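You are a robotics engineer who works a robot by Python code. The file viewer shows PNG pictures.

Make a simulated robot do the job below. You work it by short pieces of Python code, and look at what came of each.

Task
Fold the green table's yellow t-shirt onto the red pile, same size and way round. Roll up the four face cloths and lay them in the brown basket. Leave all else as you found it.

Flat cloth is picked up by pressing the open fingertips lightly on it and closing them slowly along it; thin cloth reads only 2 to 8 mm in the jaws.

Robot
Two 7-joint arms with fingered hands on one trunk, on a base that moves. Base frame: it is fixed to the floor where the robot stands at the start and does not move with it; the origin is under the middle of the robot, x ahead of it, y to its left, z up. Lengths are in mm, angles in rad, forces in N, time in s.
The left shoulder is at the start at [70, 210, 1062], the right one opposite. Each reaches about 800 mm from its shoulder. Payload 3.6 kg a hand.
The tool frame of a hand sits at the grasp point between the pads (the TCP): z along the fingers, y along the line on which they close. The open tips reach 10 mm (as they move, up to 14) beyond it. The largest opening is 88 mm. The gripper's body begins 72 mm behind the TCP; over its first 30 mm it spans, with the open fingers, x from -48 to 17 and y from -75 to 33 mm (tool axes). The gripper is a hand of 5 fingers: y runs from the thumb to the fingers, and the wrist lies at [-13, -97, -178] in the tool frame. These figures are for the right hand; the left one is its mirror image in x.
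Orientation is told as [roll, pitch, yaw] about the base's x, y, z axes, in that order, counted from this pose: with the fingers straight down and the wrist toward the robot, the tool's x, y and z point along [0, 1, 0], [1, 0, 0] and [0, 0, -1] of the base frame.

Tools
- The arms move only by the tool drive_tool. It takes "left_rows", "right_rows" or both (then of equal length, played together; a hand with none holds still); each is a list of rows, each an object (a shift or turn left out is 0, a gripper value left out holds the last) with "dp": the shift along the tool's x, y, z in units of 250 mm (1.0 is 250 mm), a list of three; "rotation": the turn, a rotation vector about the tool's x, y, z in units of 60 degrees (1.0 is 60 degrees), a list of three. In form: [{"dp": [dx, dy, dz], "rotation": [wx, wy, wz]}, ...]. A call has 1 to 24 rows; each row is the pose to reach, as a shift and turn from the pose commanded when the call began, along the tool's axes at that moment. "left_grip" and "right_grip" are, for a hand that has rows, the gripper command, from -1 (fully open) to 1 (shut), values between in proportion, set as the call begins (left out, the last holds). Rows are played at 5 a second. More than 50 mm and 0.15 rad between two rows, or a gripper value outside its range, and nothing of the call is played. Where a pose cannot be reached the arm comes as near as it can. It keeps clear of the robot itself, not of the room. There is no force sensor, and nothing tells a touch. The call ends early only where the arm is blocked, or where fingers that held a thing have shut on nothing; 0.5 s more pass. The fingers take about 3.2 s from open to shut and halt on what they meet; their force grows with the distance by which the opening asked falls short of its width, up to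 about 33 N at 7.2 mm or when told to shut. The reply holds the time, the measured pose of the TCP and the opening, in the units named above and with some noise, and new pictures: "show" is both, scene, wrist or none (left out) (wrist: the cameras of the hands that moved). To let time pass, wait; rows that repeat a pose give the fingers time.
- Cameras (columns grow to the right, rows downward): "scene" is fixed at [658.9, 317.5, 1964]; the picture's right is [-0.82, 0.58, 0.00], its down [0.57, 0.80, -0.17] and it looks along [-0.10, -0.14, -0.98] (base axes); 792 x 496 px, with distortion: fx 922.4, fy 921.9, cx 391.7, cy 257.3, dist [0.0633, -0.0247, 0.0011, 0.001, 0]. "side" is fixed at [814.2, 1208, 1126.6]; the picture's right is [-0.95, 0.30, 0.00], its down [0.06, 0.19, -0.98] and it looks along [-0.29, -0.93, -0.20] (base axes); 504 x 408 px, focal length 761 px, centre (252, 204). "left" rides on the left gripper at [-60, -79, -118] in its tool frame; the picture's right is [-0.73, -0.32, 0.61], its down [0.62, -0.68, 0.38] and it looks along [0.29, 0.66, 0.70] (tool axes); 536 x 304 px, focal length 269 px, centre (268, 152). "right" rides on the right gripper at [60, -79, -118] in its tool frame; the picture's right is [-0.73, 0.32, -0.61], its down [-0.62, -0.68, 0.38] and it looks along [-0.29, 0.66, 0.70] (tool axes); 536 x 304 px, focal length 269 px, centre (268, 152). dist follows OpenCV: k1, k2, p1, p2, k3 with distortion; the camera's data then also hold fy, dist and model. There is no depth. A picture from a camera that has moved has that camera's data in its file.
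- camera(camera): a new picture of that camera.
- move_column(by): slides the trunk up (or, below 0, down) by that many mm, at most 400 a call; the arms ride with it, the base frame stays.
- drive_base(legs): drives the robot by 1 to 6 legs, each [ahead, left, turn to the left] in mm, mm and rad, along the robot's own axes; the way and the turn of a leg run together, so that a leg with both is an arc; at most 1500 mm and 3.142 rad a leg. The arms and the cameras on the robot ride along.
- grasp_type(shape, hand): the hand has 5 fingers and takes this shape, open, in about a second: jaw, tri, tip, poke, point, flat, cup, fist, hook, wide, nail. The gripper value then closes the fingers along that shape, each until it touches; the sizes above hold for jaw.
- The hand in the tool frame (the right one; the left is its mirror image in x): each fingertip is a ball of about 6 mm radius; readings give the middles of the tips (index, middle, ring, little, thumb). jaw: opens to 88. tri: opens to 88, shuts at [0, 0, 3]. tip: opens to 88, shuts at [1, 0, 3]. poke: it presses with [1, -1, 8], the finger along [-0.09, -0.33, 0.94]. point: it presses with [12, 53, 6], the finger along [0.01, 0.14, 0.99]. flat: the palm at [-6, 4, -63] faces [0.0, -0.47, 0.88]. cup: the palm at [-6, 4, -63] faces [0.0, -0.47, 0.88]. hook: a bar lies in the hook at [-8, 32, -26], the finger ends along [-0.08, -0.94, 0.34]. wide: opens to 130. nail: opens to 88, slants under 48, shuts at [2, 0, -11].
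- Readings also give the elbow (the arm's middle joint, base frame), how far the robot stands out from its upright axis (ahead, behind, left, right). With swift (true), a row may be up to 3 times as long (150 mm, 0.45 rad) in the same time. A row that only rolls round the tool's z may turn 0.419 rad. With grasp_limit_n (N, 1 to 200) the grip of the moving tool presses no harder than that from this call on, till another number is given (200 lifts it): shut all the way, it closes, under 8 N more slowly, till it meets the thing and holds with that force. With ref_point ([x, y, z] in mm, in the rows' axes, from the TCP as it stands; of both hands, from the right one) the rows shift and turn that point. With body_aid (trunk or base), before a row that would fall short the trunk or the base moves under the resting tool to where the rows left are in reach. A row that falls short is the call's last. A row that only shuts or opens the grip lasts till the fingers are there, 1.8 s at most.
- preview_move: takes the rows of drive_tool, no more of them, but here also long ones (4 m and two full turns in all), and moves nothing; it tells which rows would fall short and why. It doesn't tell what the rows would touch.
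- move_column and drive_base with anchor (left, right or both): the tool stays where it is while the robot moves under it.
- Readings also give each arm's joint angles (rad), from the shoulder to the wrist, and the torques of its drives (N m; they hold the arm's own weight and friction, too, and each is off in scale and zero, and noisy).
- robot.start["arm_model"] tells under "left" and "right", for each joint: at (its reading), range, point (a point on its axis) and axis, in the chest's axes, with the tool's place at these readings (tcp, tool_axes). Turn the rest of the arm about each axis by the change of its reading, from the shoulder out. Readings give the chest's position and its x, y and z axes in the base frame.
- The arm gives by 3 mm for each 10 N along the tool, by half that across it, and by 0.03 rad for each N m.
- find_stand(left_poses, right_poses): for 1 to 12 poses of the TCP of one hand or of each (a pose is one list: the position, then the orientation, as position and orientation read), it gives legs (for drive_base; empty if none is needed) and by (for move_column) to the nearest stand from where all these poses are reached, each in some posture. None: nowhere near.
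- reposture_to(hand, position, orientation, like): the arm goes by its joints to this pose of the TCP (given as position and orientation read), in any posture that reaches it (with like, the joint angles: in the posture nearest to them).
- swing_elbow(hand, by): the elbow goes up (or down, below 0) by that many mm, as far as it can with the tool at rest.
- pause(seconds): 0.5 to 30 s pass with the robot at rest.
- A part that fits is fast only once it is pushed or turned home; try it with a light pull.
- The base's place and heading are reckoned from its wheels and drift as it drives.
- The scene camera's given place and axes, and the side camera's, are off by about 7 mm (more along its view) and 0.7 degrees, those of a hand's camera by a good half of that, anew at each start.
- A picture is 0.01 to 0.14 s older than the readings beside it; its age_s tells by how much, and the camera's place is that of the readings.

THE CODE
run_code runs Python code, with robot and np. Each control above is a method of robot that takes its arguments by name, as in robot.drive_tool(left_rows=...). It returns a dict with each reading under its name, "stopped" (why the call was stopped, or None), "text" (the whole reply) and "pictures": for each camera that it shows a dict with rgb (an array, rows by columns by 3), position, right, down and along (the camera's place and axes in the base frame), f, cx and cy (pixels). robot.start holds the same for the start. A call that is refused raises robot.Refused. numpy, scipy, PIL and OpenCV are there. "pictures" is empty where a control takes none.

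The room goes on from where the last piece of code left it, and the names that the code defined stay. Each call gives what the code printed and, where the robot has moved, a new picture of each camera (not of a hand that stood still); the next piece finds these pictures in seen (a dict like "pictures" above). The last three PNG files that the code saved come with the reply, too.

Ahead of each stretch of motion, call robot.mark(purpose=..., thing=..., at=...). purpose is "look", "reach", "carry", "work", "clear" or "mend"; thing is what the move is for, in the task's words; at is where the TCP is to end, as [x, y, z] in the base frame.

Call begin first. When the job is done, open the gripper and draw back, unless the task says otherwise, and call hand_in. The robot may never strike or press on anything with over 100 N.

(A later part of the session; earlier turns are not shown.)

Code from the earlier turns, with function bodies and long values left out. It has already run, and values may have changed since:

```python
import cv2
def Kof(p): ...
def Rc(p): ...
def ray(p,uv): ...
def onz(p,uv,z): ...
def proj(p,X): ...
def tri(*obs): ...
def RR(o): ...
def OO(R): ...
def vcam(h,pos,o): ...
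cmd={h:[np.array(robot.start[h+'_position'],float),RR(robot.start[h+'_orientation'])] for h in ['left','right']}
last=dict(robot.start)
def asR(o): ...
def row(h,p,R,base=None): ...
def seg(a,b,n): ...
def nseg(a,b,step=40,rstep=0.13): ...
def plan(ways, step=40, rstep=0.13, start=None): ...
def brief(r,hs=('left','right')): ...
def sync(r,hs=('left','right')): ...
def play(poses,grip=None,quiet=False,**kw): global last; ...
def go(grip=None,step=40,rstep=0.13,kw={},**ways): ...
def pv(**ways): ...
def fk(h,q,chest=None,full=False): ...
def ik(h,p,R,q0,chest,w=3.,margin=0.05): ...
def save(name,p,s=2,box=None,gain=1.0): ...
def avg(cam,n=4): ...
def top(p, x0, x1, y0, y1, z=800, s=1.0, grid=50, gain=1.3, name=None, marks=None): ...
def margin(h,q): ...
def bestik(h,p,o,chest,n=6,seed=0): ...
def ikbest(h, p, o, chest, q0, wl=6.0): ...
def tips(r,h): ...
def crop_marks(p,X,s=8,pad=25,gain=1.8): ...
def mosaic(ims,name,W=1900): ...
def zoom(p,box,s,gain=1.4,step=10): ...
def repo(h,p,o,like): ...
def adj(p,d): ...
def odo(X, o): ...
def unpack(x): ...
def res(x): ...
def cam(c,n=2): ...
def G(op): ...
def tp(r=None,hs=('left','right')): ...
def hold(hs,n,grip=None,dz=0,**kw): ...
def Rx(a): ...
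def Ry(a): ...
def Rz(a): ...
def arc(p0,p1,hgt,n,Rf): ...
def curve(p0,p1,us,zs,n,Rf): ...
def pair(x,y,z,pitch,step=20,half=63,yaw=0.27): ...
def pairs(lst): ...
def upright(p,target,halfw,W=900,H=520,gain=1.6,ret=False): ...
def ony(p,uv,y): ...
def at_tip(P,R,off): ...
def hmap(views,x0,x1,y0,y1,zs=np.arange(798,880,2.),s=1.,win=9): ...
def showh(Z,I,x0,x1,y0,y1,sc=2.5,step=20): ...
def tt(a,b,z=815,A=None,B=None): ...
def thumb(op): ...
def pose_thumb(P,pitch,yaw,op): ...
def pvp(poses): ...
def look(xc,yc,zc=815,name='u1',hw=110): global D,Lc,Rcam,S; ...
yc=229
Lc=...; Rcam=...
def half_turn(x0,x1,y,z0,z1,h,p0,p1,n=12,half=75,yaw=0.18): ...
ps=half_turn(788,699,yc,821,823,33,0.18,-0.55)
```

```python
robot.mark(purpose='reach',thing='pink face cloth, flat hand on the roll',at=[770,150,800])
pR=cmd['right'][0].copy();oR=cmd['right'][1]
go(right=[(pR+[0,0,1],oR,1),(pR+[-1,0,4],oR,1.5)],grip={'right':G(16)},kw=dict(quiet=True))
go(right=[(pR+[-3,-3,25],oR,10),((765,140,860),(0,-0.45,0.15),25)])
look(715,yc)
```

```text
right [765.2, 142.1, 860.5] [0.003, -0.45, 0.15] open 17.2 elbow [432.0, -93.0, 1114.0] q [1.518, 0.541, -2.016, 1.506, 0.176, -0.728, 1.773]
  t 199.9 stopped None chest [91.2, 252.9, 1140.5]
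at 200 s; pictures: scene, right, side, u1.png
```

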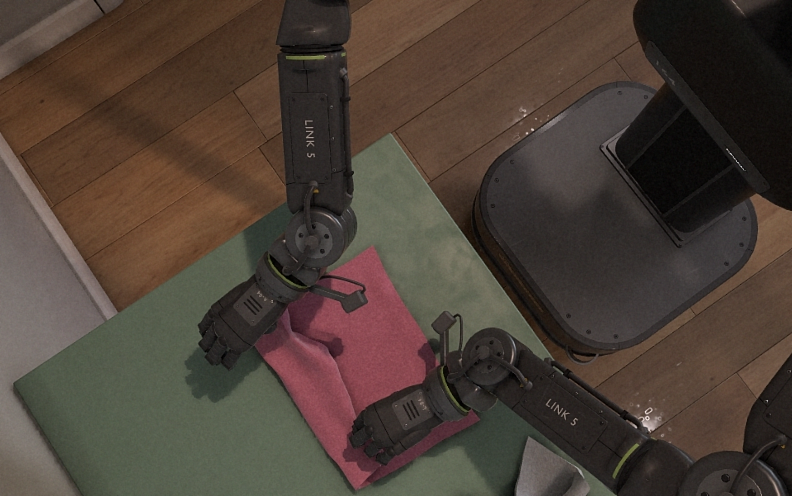

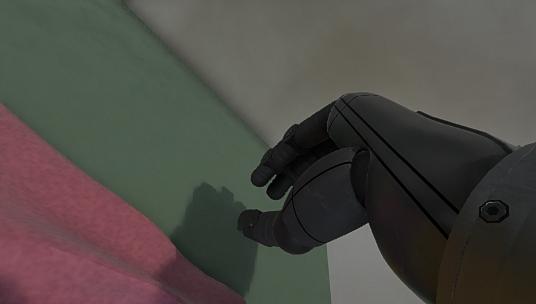

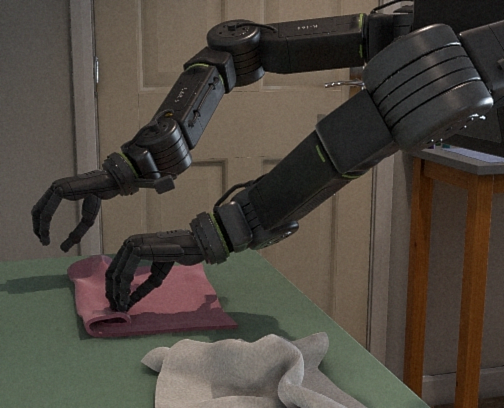

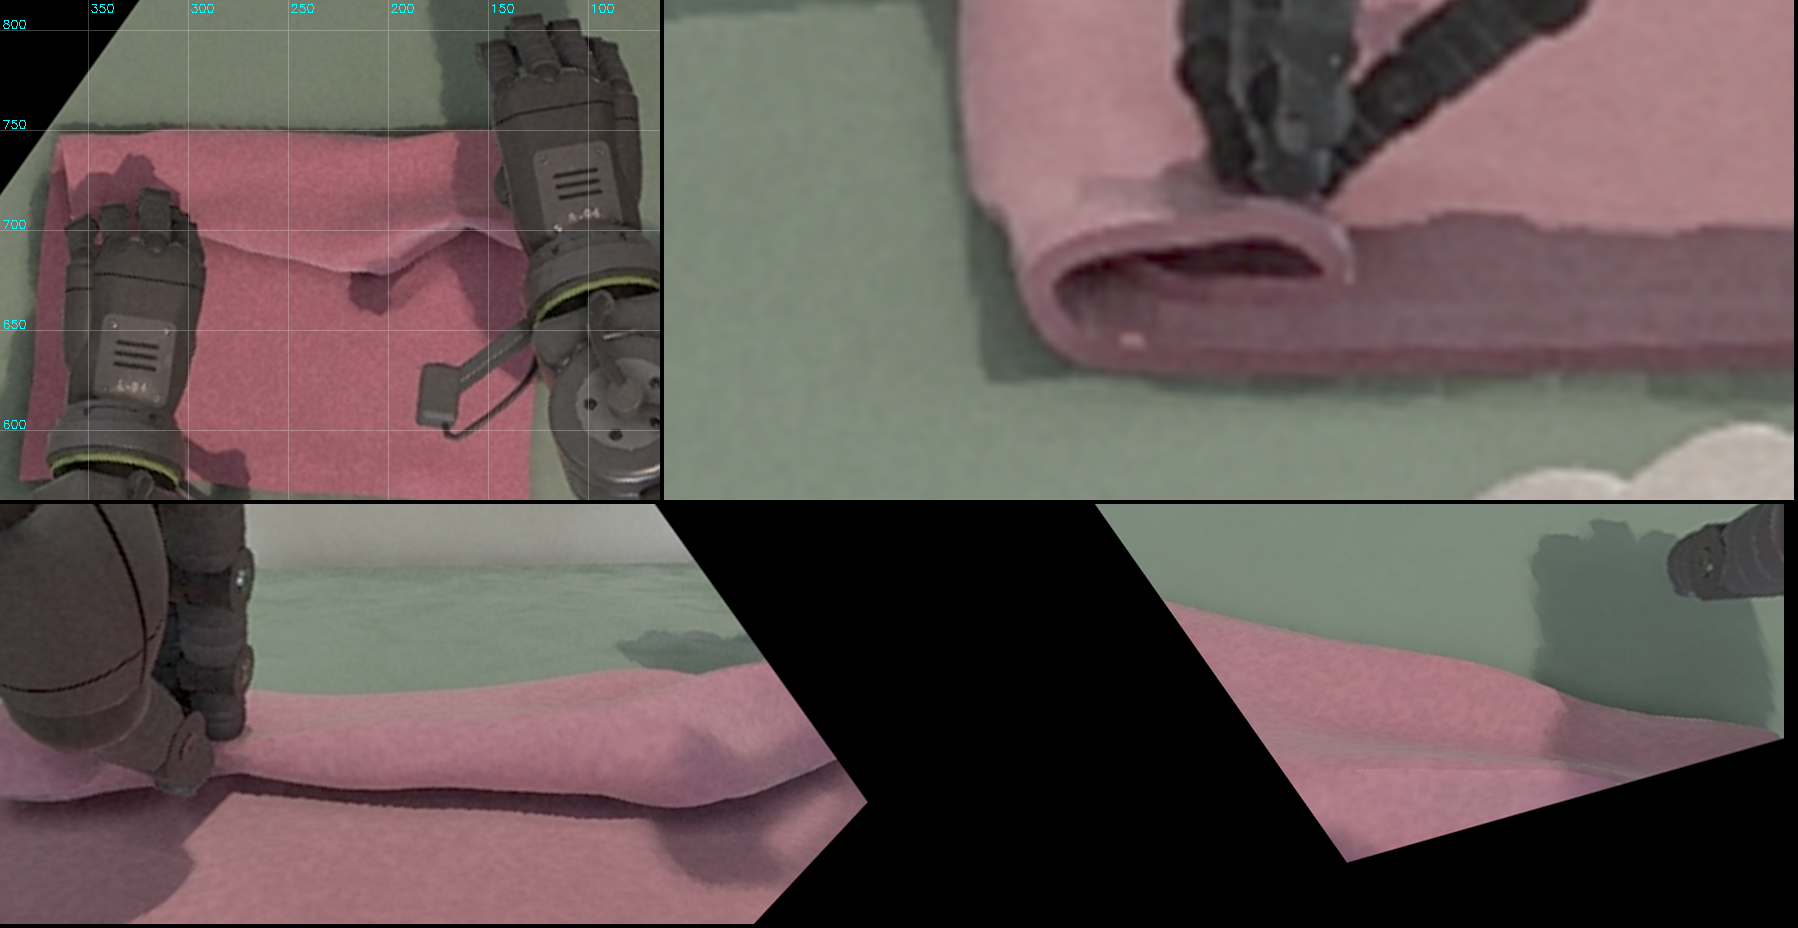

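```python
pL=cmd['left'][0].copy();oL=cmd['left'][1]
go(left=[(pL+[0,0,1],oL,1),(pL+[-1,0,4],oL,1.5)],grip={'left':G(16)},kw=dict(quiet=True))
go(left=[(pL+[-3,3,25],oL,10),((740,304,845),(0,-0.47,-0.15),25)],right=[((752,150,853),(0,-0.46,0.15),25),((740,156,845),(0,-0.47,0.15),25)],kw=dict(quiet=True))
for h in ('right','left'): last.update(robot.grasp_type(shape='flat',hand=h))
ps=plan({'left':[((745,304,800),(0,-0.47,-0.15),15)],'right':[((745,156,800),(0,-0.47,0.15),15)]})
if pvp(ps):
    play(ps);tp()
    S=cam('scene');D=cam('side',4)
    im,vD=upright(D,(700,310,850),170,1700,600,ret=True,gain=2)
    for x in range(580,860,20):
        for z in range(800,900,10):
            u,v=proj(vD,(x,316,z))[0];cv2.circle(im,(int(u),int(v)),1,(0,255,255),-1)
            if x==840: cv2.putText(im,str(z),(int(u)-40,int(v)+4),0,0.45,(0,255,255),1)
        cv2.putText(im,str(x),(int(u)-12,int(v)-8),0,0.45,(0,255,255),1)
    mosaic([im,top(S,540,860,60,420,850,2)],'u1')
```

```text
left [745.7, 306.3, 799.7] [-0.002, -0.47, -0.152] open 80.7 elbow [445.0, 552.0, 1073.0] q [1.391, 0.379, -2.047, 1.421, 0.028, -0.84, 1.936]
  right [745.1, 158.3, 800.1] [-0.004, -0.468, 0.154] open 80.7 elbow [431.0, -80.0, 1071.0] q [1.37, 0.492, -2.007, 1.466, -0.017, -0.791, 1.895]
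  t 205.9 stopped None chest [91.4, 253.1, 1138.9]
   left tool tips [[-9.9, 81.1, -19.7], [9.0, 89.0, -16.0], [27.3, 79.3, -17.0], [46.2, 61.8, -28.4], [-33.9, 47.4, -40.6]] 
      z bottoms [848.  848.3 844.7 846.9 851.4] tq [14.74, 0.75, 4.6, -0.45, -0.47, -0.25, 0.0]
   right tool tips [[10.3, 79.9, -21.4], [-9.0, 88.5, -18.3], [-26.9, 81.9, -20.0], [-46.6, 64.3, -31.0], [34.4, 47.1, -40.3]] 
      z bottoms [849.2 850.4 849.  850.9 851.2] tq [13.6, 0.64, 5.12, -0.01, -0.46, -0.2, 0.0]
at 206 s; pictures: scene, right, left, side, u1.png
```

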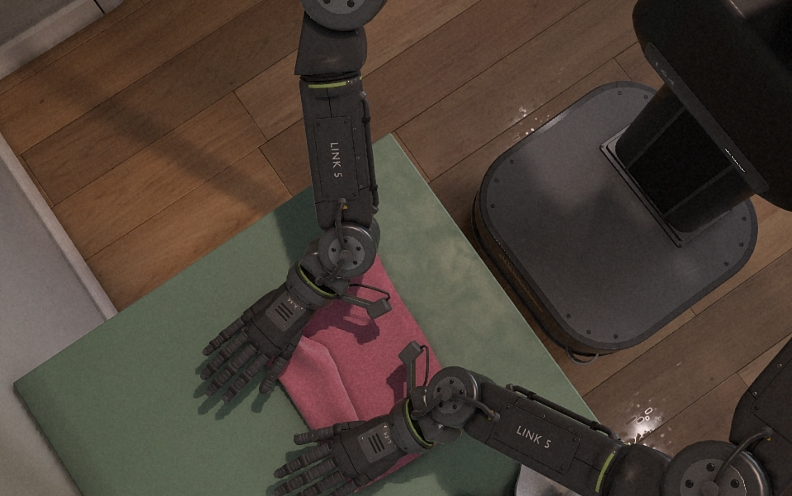

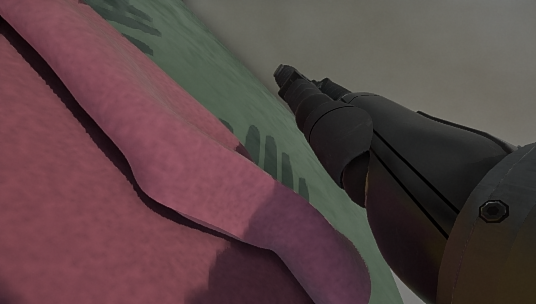

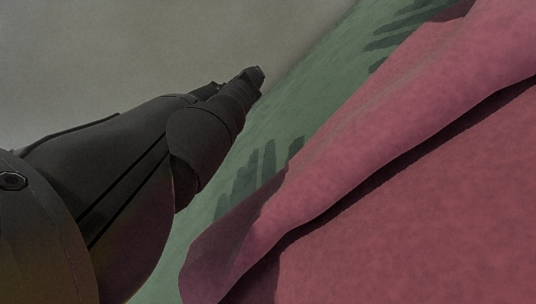

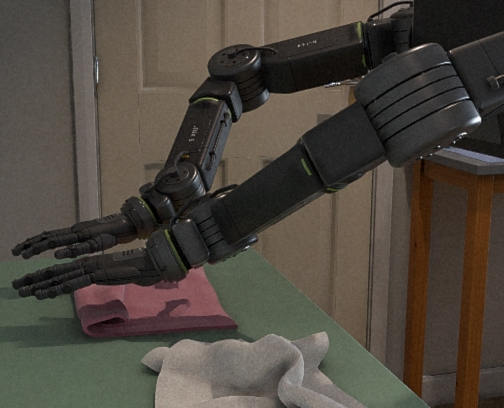

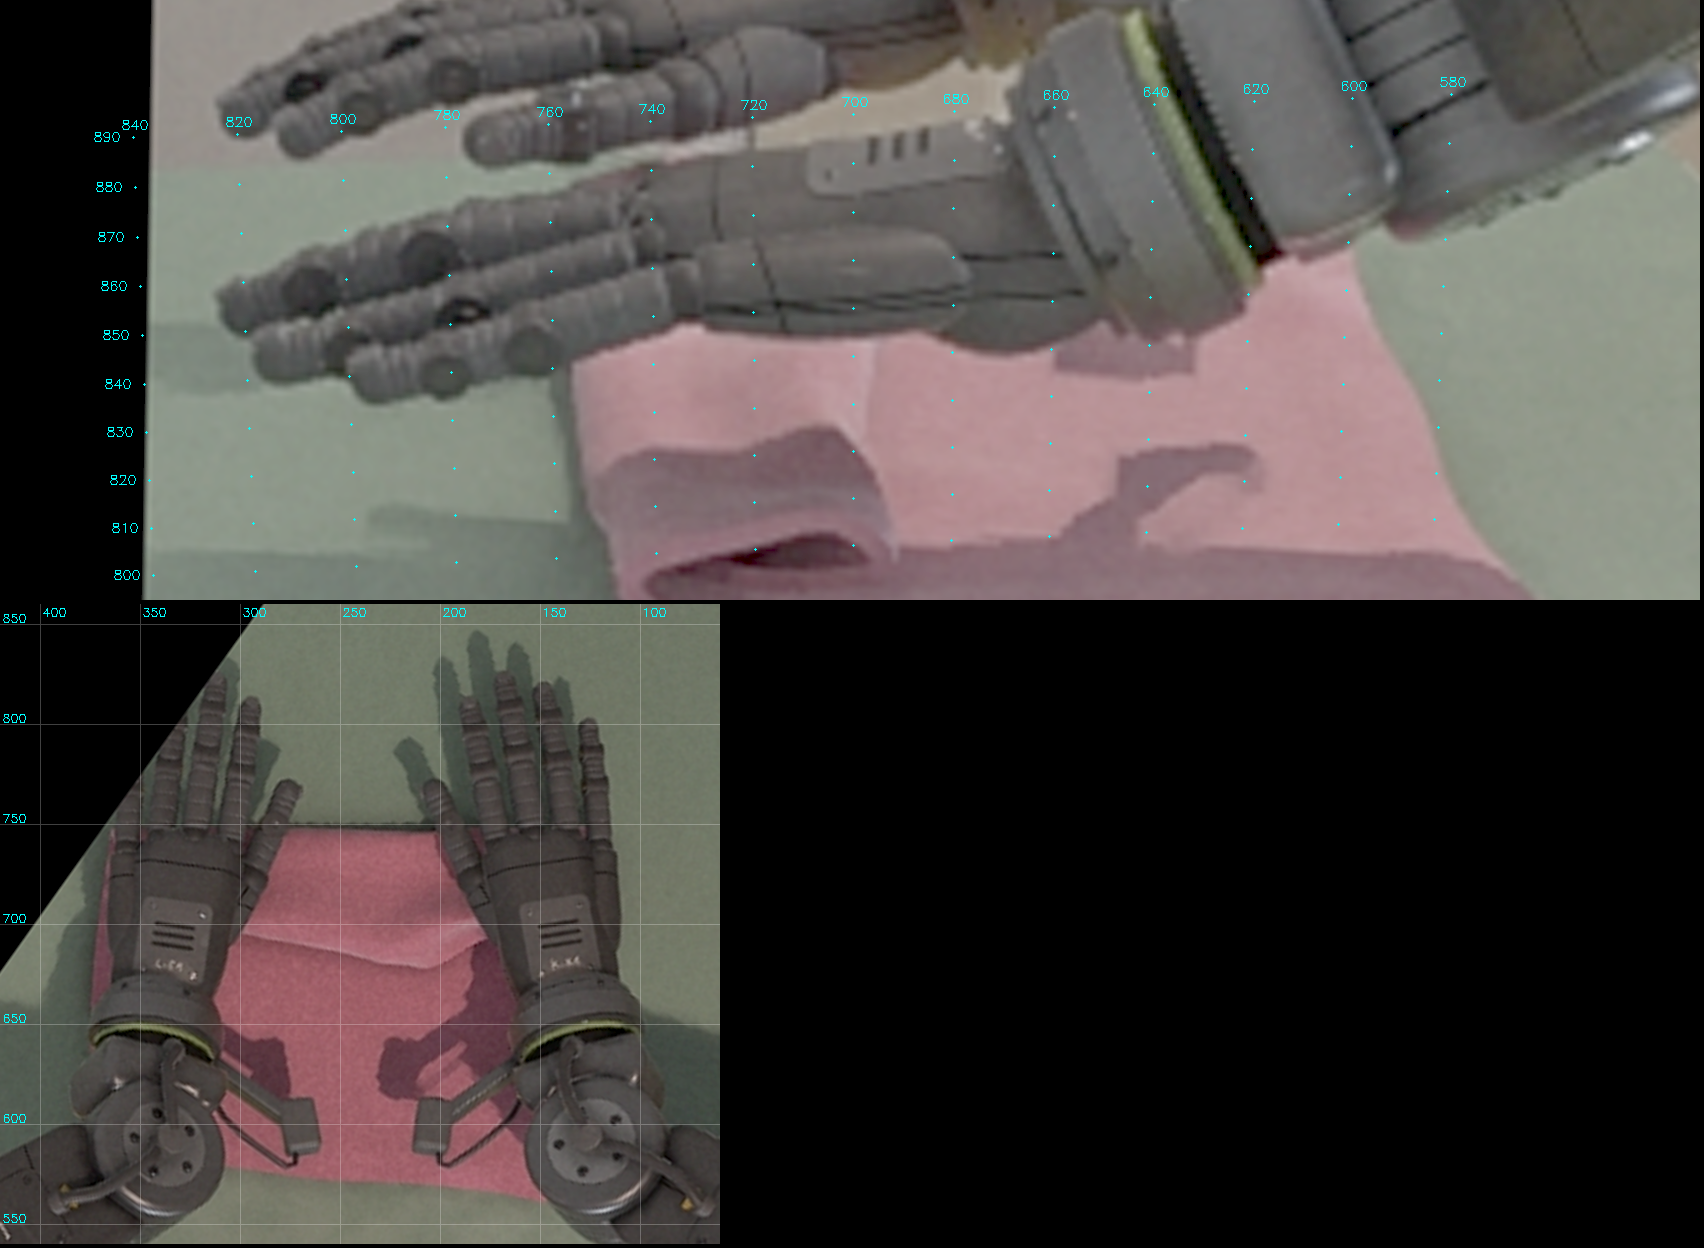

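```python
def flat(x,z,y,pitch=-0.47,step=15,half=74,yaw=0.15): return (x,y,z,pitch,step,half,yaw)
def prof(xc,yend,name='u1',yc_=None):
    global S,D,Lc,Rcam
    S=cam('scene');D=cam('side',4);Lc=cam('left',2);Rcam=cam('right',2);y0=yc_ or yc
    im,vD=upright(D,(xc,yend,825),110,1250,520,ret=True,gain=1.9)
    for x in range(int(xc//20*20)-80,int(xc)+100,20):
        for z in range(800,860,10):
            u,v=proj(vD,(x,yend,z))[0];cv2.circle(im,(int(u),int(v)),1,(0,255,255),-1)
        u,v=proj(vD,(x,yend,800))[0];cv2.putText(im,str(x),(int(u)-12,int(v)+18),0,0.45,(0,255,255),1)
    mosaic([top(S,xc-130,xc+130,y0-155,y0+165,820,2),im,upright(Lc,(xc,y0+20,820),120,890,380),upright(Rcam,(xc,y0-20,820),120,890,380)],name)
yc=232
full=plan(pairs([flat(772,785,yc),flat(772,767,yc,step=6),flat(650,767,yc,step=10),flat(520,780,yc,step=10)]))
print(pvp(full))
ps=plan(pairs([flat(772,785,yc),flat(772,767,yc,step=6),flat(690,767,yc,step=10)]))
robot.mark(purpose='work',thing='pink face cloth, roll it up',at=[690,yc+74,767])
play(ps);tp();prof(690,368)
```

```text
True
  left [691.2, 307.7, 766.9] [0.071, -0.466, -0.169] open 80.7 elbow [438.0, 558.0, 1055.0] q [1.325, 0.396, -2.091, 1.567, -0.056, -1.04, 1.955]
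  right [690.5, 160.3, 767.0] [-0.075, -0.462, 0.169] open 80.7 elbow [422.0, -85.0, 1051.0] q [1.293, 0.511, -2.04, 1.613, -0.112, -0.993, 1.909]
  t 209.5 stopped None chest [91.2, 253.0, 1140.3]
   left tool tips [[-9.9, 81.1, -19.7], [9.0, 89.0, -16.0], [27.3, 77.8, -15.3], [45.9, 63.9, -30.1], [-33.9, 47.4, -40.6]] 
      z bottoms [814.3 815.7 811.2 819.3 816.2] tq [14.39, 0.91, 4.74, 0.47, -0.46, -0.25, -0.08]
   right tool tips [[10.3, 79.9, -21.4], [-9.0, 88.5, -18.3], [-26.9, 81.9, -20.0], [-46.6, 64.3, -31.0], [34.4, 47.1, -40.3]] 
      z bottoms [815.  817.4 817.2 820.5 815.7] tq [13.02, 0.92, 5.23, 0.91, -0.49, -0.28, 0.01]
at 209 s; pictures: scene, right, left, side, u1.png
```

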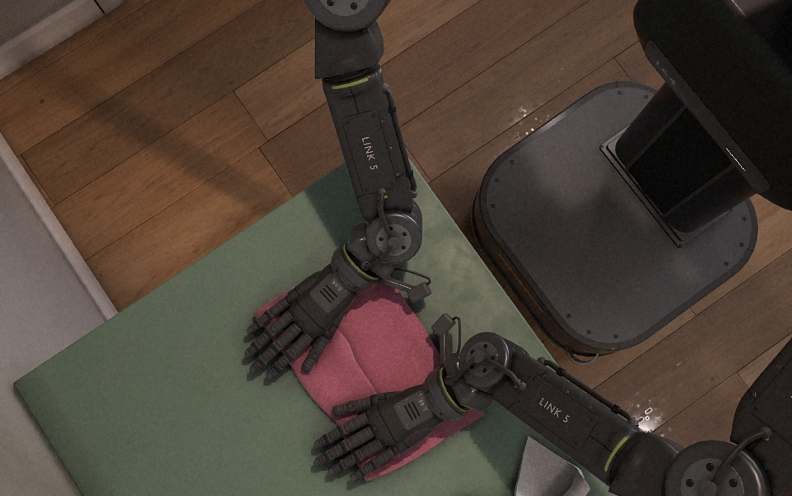

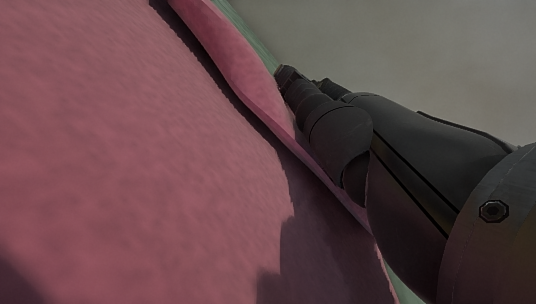

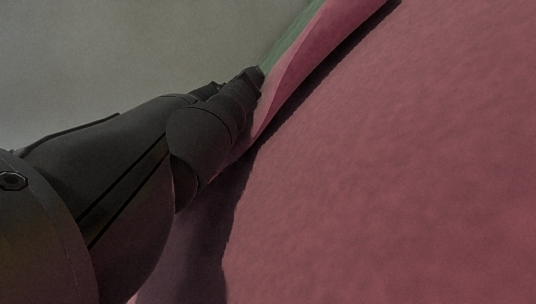

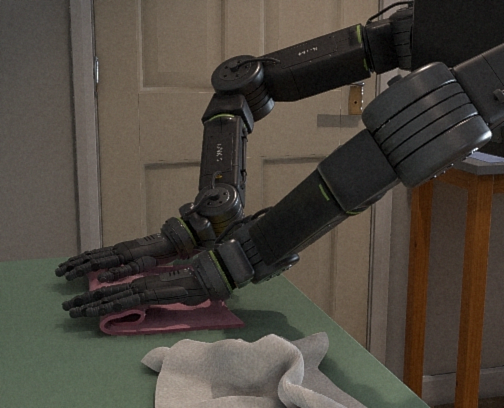

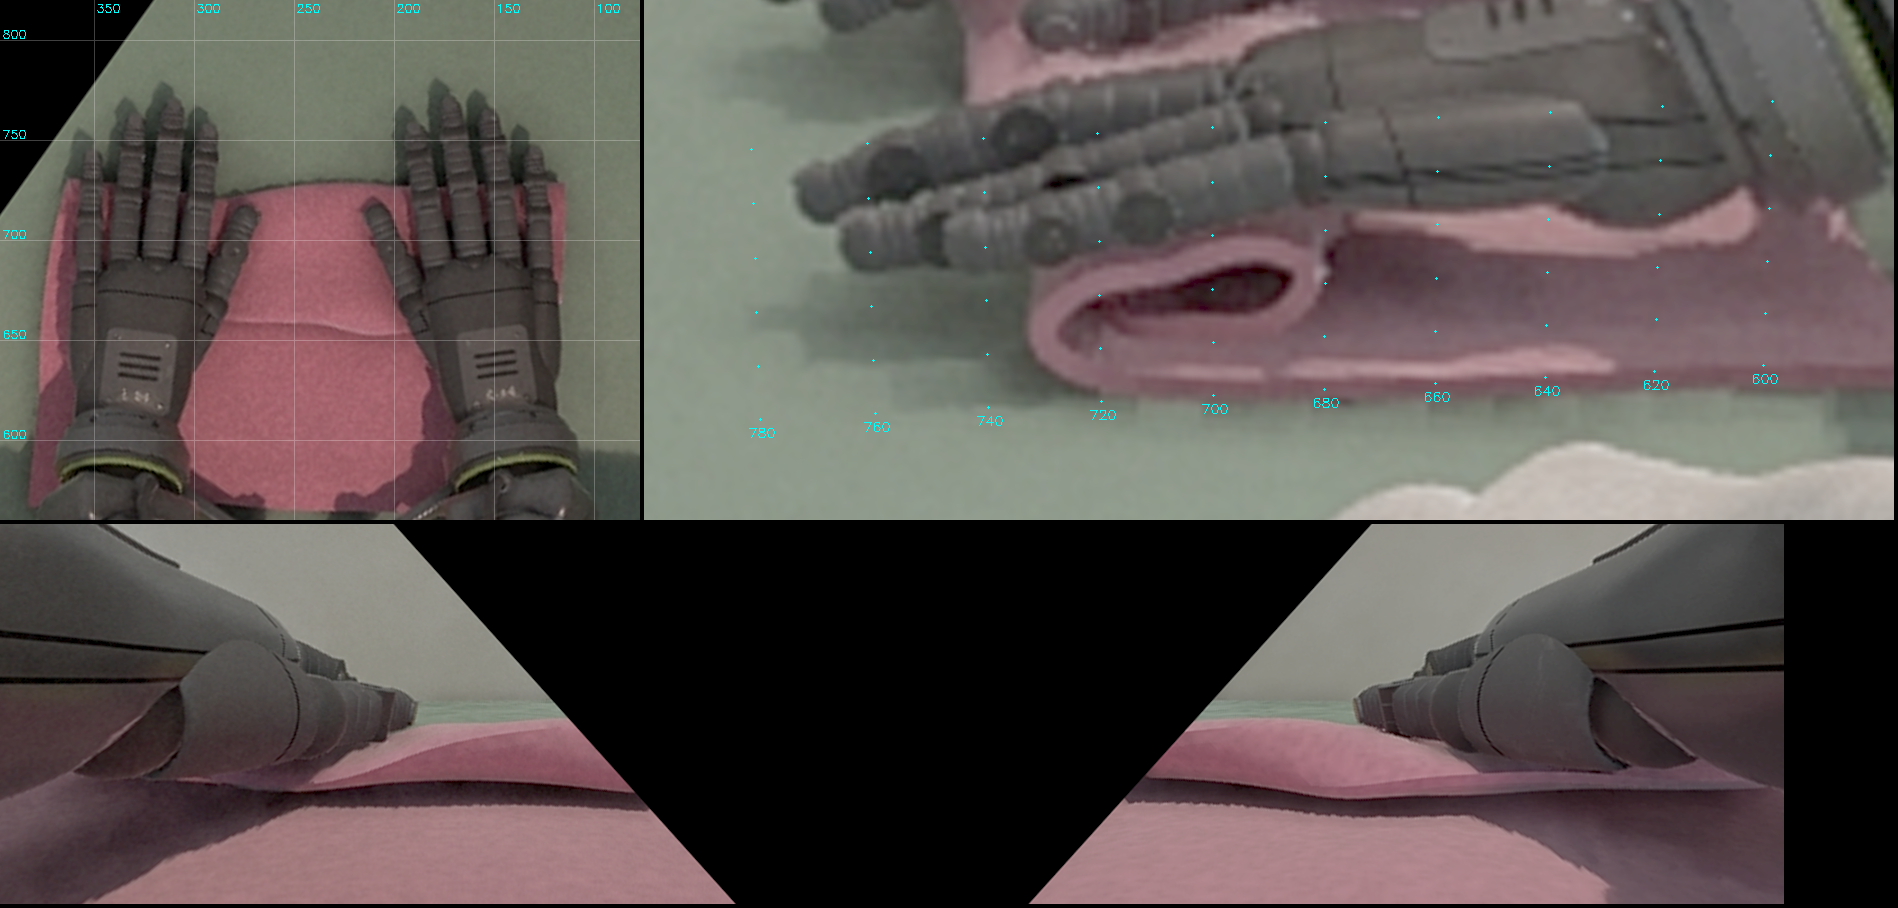

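```python
robot.mark(purpose='mend',thing='pink face cloth, round the first turn',at=[680,yc+68,815])
play(plan(pairs([flat(700,790,yc,step=12),flat(630,855,yc,step=30)])),quiet=True)
for h in ('right','left'): last.update(robot.grasp_type(shape='jaw',hand=h))
S=cam('scene');Lc=cam('left',2);Rcam=cam('right',2);D=cam('side',3)
mosaic([top(S,540,800,80,400,815,2),upright(D,(700,368,820),90,1130,500),upright(Lc,(690,yc+20,820),130,890,380),upright(Rcam,(690,yc-20,820),130,890,380)],'u1')
tp()
```

```text
left tool tips [[-5.2, 51.9, 2.0], [9.0, 51.2, 3.0], [23.4, 54.4, 0.2], [37.3, 52.5, -19.0], [-5.7, -43.3, 2.8]] 
      z bottoms [869.5 869.2 874.1 891.2 826. ] tq [13.1, 0.68, 4.88, 0.43, -0.62, -0.24, -0.04]
   right tool tips [[5.3, 45.8, 3.6], [-8.5, 49.9, 3.3], [-22.7, 51.3, -0.2], [-35.9, 48.4, -16.1], [0.0, -49.9, 1.4]] 
      z bottoms [866.4 869.4 874.2 888.  826. ] tq [11.1, 0.46, 5.54, 1.15, -0.66, -0.18, 0.03]
at 213 s; pictures: scene, right, left, side, u1.png
```

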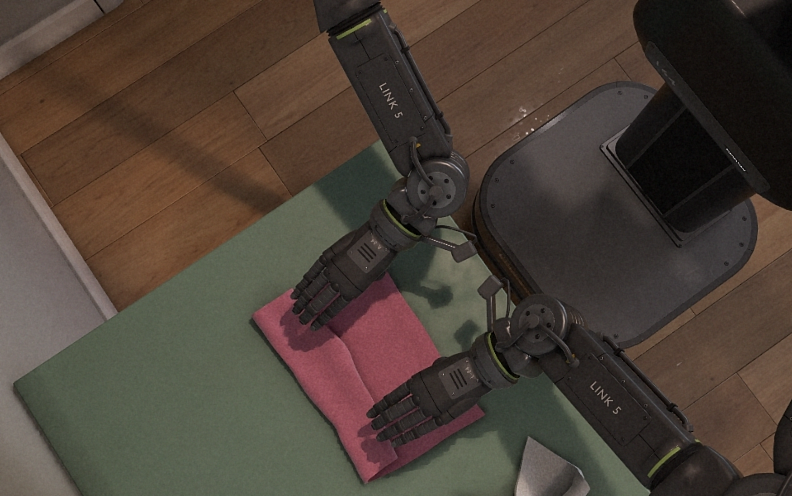

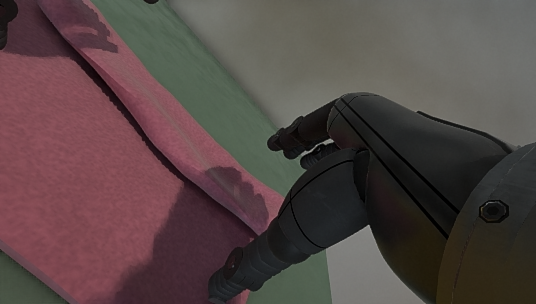

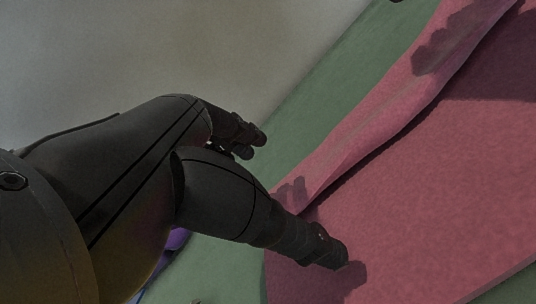

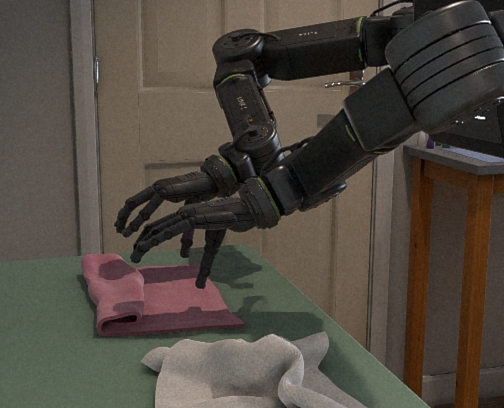

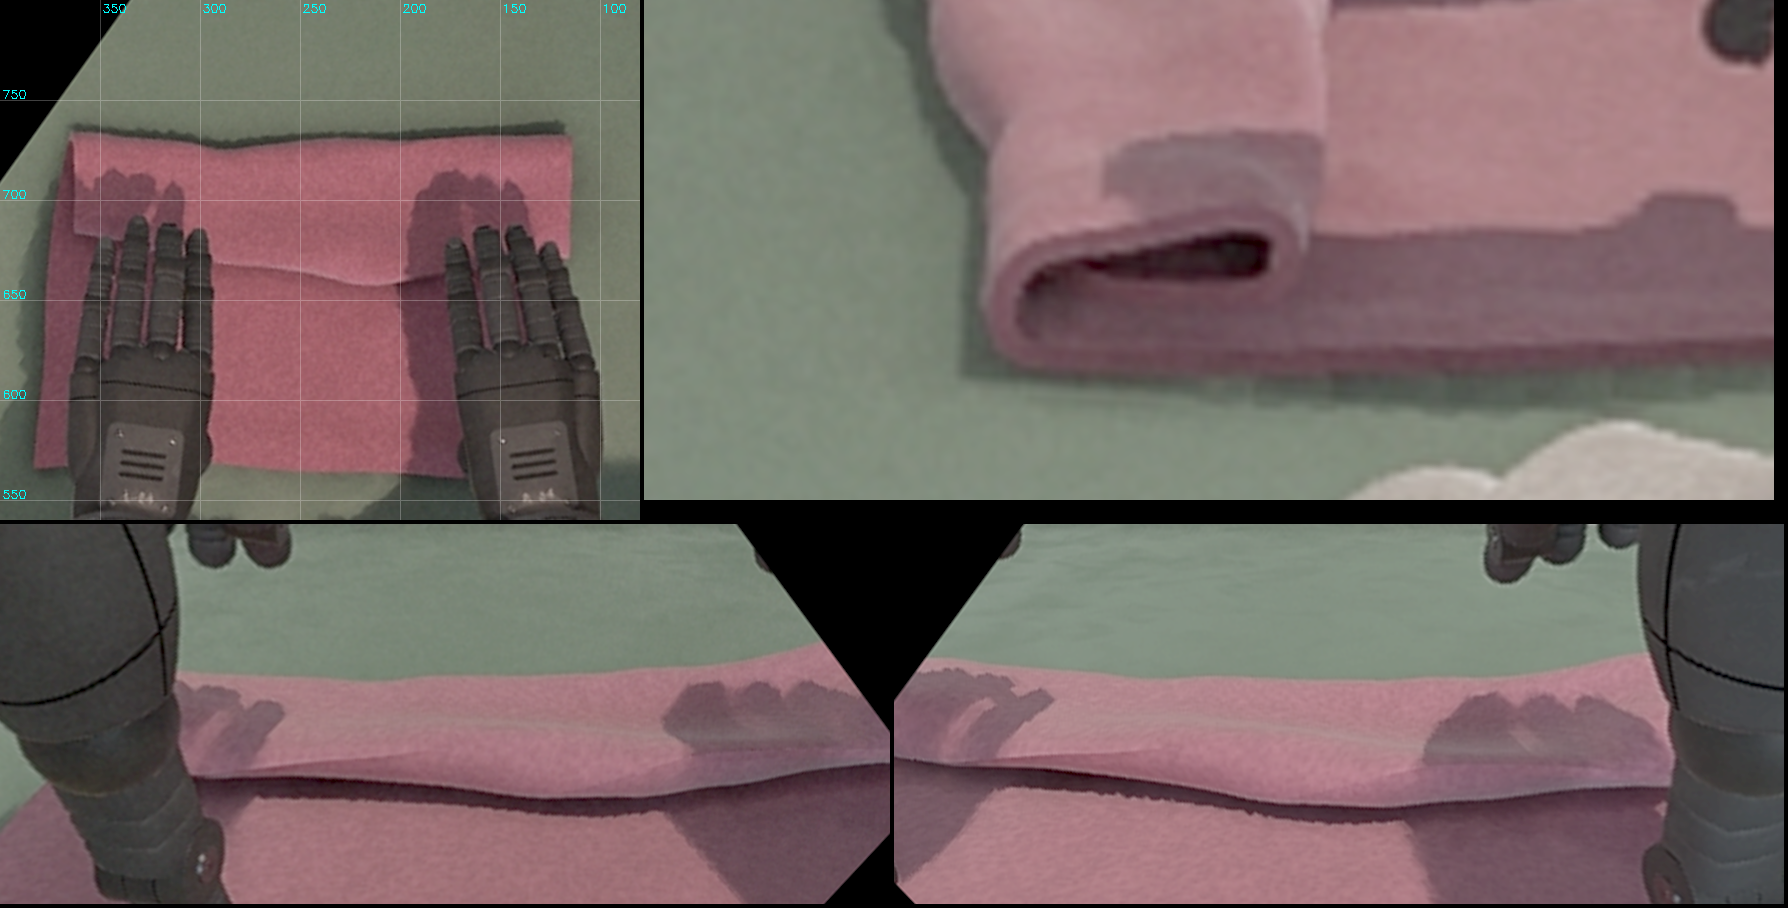

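```python
yc=233
P=lambda x,z,p=0.04,st=15: (x,yc,z,p,st,68,0.22)
ps=plan(pairs([P(618,845,0.0,20),P(620,817.5,st=10),P(672,817.5,st=6)]))
if pvp(ps):
    play(ps,{'left':G(32),'right':G(32)},grasp_limit_n=15);tp();prof(700,366)
```

```text
left [672.7, 303.2, 816.4] [-0.011, 0.039, -0.22] open 32.4 elbow [450.0, 561.0, 1132.0] q [1.613, 0.407, -2.065, 1.566, 0.942, -0.81, 1.33]
  right [672.8, 166.7, 817.3] [0.003, 0.037, 0.22] open 31.2 elbow [438.0, -83.0, 1131.0] q [1.609, 0.503, -2.054, 1.607, 0.93, -0.794, 1.269]
  t 217.2 stopped None chest [91.1, 253.0, 1133.6]
   left tool tips [[-4.6, 22.2, 1.9], [9.8, 22.2, 2.8], [22.7, 22.1, -0.1], [35.9, 23.5, -10.0], [0.6, -22.7, 1.7]] 
      z bottoms [807.7 806.6 809.4 819.1 809.6] tq [15.09, 0.52, 5.13, -0.99, -0.34, 0.12, -0.05]
   right tool tips [[4.5, 21.3, 3.2], [-9.1, 21.5, 2.6], [-22.7, 22.9, -0.3], [-35.7, 24.2, -10.4], [0.4, -22.1, 2.9]] 
      z bottoms [807.3 807.9 810.7 820.7 809.2] tq [13.08, 0.2, 5.62, -0.43, -0.27, 0.08, -0.04]
at 217 s; pictures: scene, right, left, side, u1.png
```

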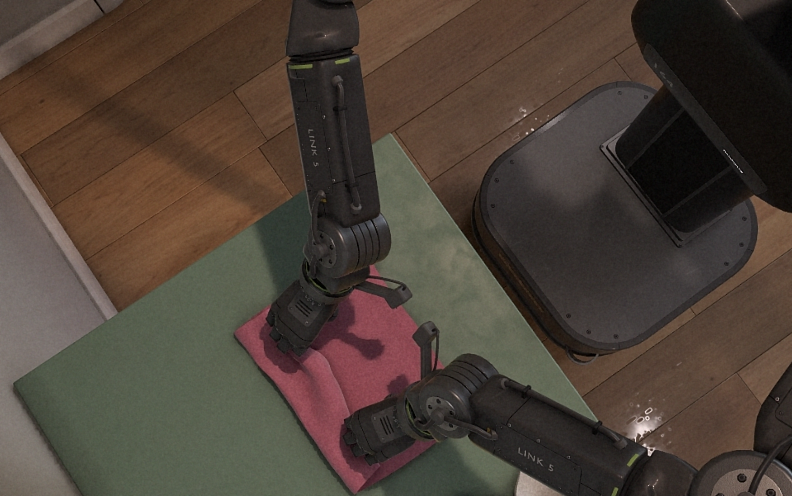

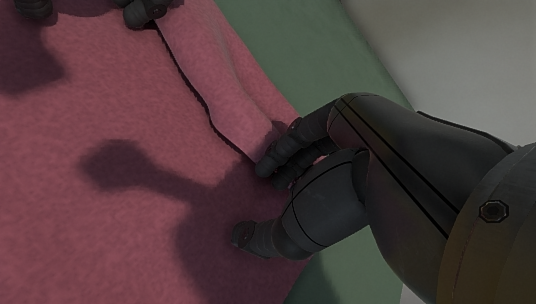

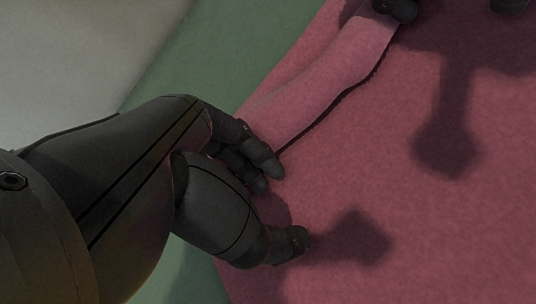

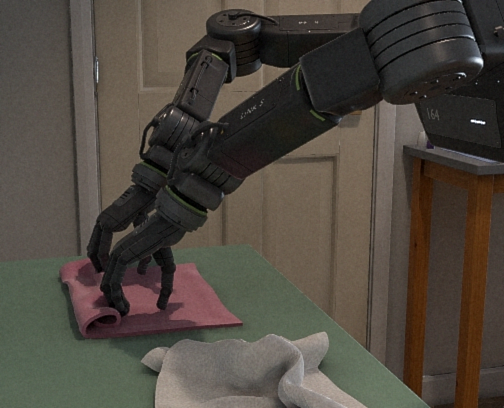

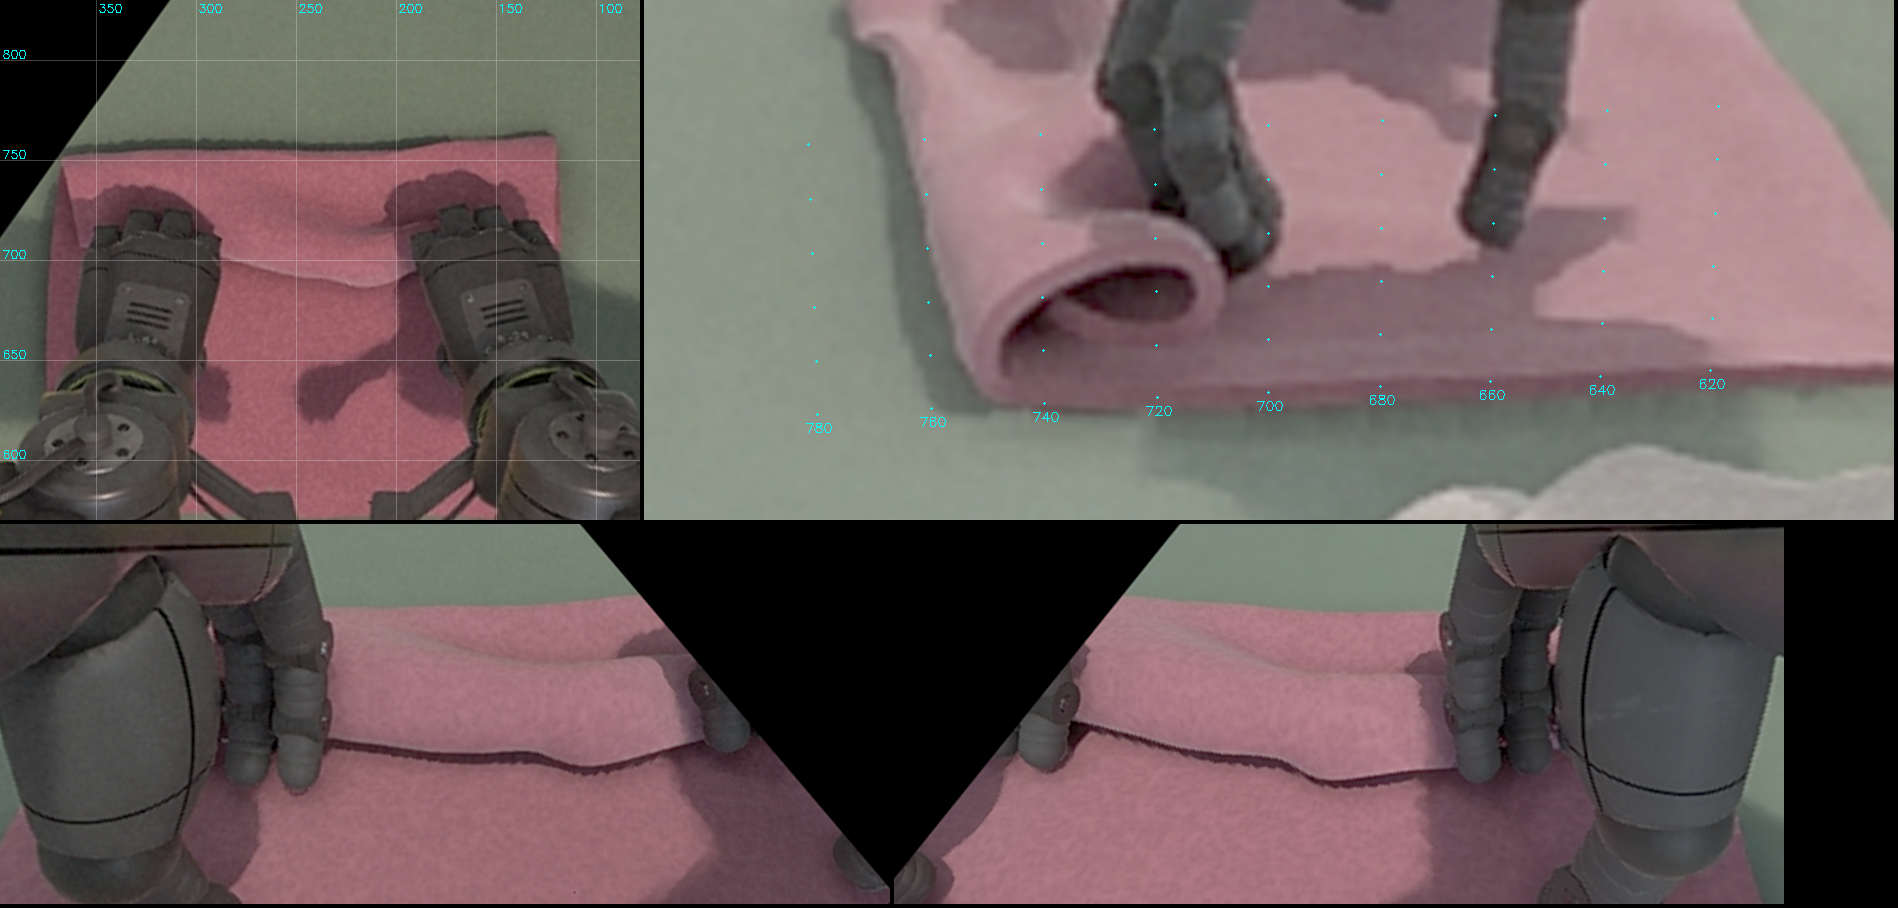

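```python
def two(x,z,p,st=15,yl=308,yr=194,yawl=-0.33,yawr=0.3,dxr=0): return ((x,yl,z),Ry(p)@RR((0,0,yawl)),st),((x+dxr,yr,z),Ry(p)@RR((0,0,yawr)),st)
def twos(lst):
    return {'left':[x[0] for x in lst],'right':[x[1] for x in lst]}
a=plan(twos([two(660,830,0.04,10,301,166,-0.22,0.22),two(690,858,0.04,12),two(724,856,0.05,8),two(724,856,0.05,8)]))
if pvp(a):
    robot.mark(purpose='work',thing='pink face cloth, round the first turn',at=[726,308,814])
    play(a,{'left':G(78),'right':G(78)},quiet=True)
    play(plan(twos([two(724,814.5,0.05,10,dxr=-2)])));tp()
    play(plan(twos([two(728,814.5,0.05,0.5,dxr=-2)])),{'left':G(28),'right':G(28)});tp();prof(720,366)
```

```text
left [724.9, 310.1, 814.8] [-0.021, 0.049, -0.333] open 78.4 elbow [455.0, 543.0, 1121.0] q [1.573, 0.349, -2.039, 1.276, 1.227, -0.653, 0.89]
  right [722.2, 196.2, 815.5] [0.01, 0.042, 0.304] open 79.2 elbow [454.0, -39.0, 1118.0] q [1.562, 0.353, -2.012, 1.3, 1.157, -0.691, 0.958]
  t 222.8 stopped None chest [91.7, 253.2, 1133.0]
   left tool tips [[-5.3, 44.7, 2.6], [8.7, 45.3, 2.0], [23.1, 44.7, 0.8], [36.6, 43.9, -14.5], [0.5, -45.6, 2.8]] 
      z bottoms [804.1 804.4 805.3 820.4 808.2] tq [15.36, 0.4, 4.47, -1.11, -0.28, 0.37, -0.01]
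   right tool tips [[5.0, 44.7, 2.9], [-8.8, 45.0, 3.5], [-22.4, 46.3, 0.0], [-36.2, 45.6, -14.3], [0.2, -45.7, 2.7]] 
      z bottoms [804.8 804.  807.3 821.5 808.7] tq [13.91, 0.07, 4.99, -0.69, -0.29, 0.26, 0.07]
  left [728.4, 309.5, 815.0] [-0.021, 0.051, -0.333] open 16.8 elbow [456.0, 540.1, 1119.0] q [1.567, 0.339, -2.033, 1.248, 1.248, -0.653, 0.864]
  right [725.8, 196.3, 815.4] [0.012, 0.042, 0.304] open 16.4 elbow [454.0, -36.0, 1116.0] q [1.555, 0.342, -2.009, 1.274, 1.173, -0.688, 0.934]
  t 226.0 stopped None chest [91.1, 253.2, 1133.0]
   left tool tips [[-5.9, 13.7, 3.4], [9.8, 13.5, 2.9], [22.8, 9.5, 0.4], [35.5, 10.2, -10.0], [-1.2, -14.4, 2.6]] 
      z bottoms [805.  805.2 807.6 817.7 807.2] tq [15.16, 0.37, 3.93, -1.86, -0.26, 0.12, -0.09]
   right tool tips [[5.4, 11.0, 2.8], [-8.6, 12.6, 3.8], [-23.3, 8.2, 1.0], [-36.1, 8.9, -10.2], [1.1, -15.7, 2.2]] 
      z bottoms [806.2 805.  807.8 818.8 807.9] tq [13.79, 0.21, 4.63, -1.04, -0.3, 0.12, 0.04]
at 226 s; pictures: scene, right, left, side, u1.png
```

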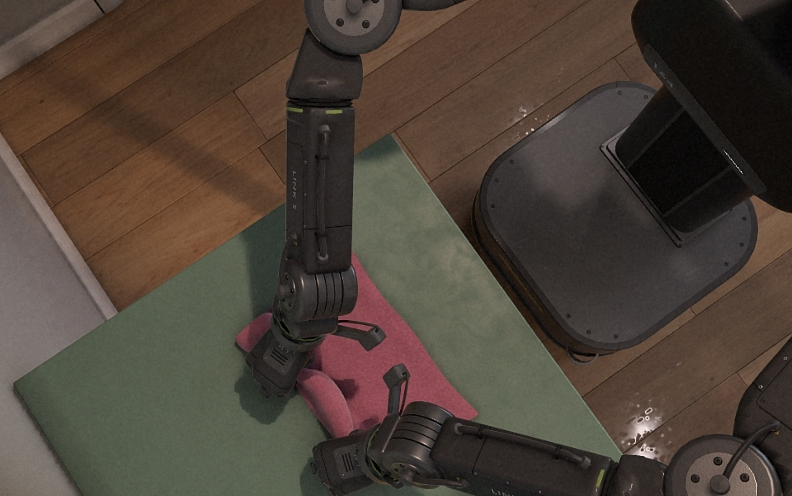

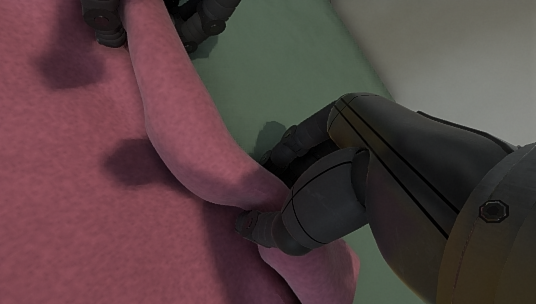

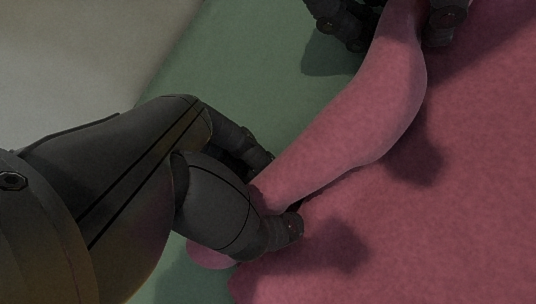

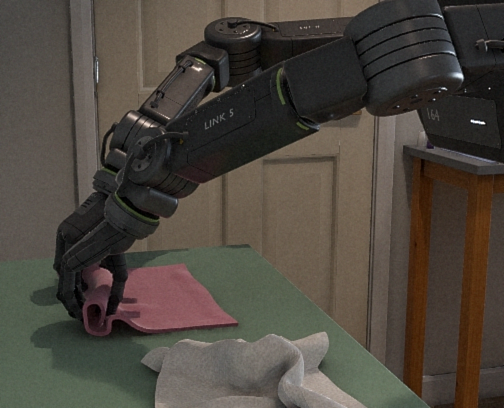

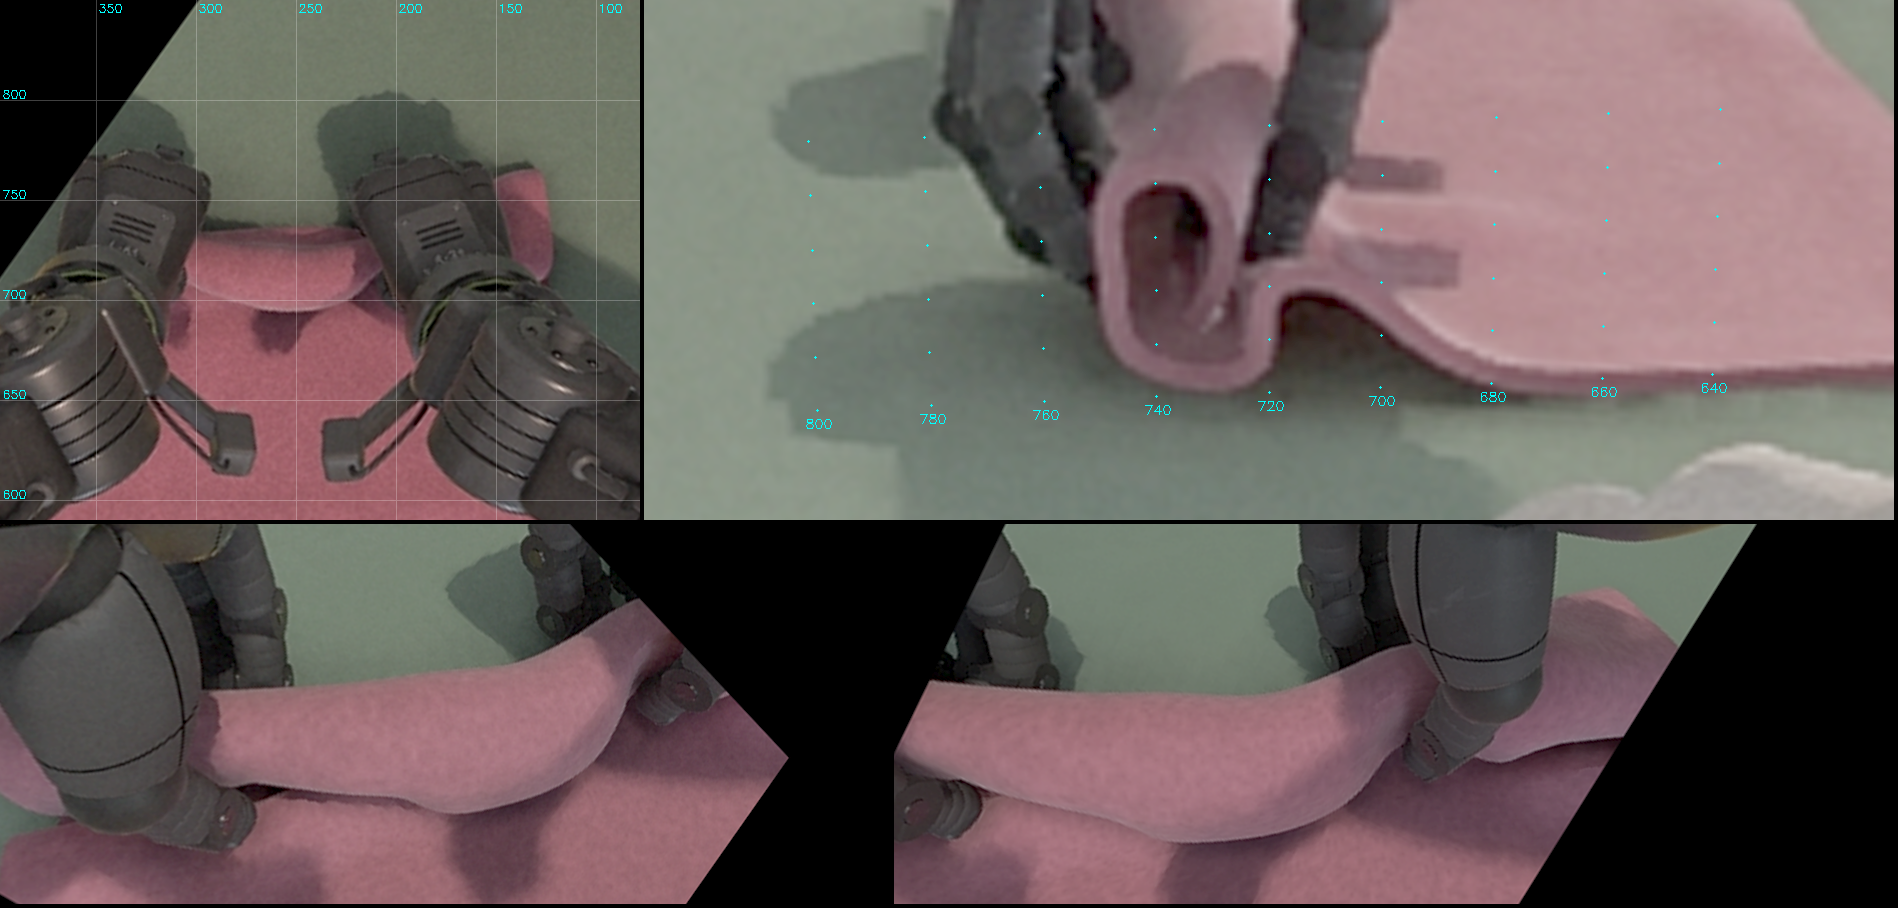

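```python
print(cmd)
prof(720,360)
```

```text
{'left': [array([728. , 308. , 814.5]), array([[ 0.3,  0.9, -0. ],
       [ 0.9, -0.3, -0. ],
       [-0. , -0. , -1. ]])], 'right': [array([726. , 194. , 814.5]), array([[-0.3,  1. , -0. ],
       [ 1. ,  0.3,  0. ],
       [ 0. , -0. , -1. ]])]}
at 226 s; pictures: u1.png
```

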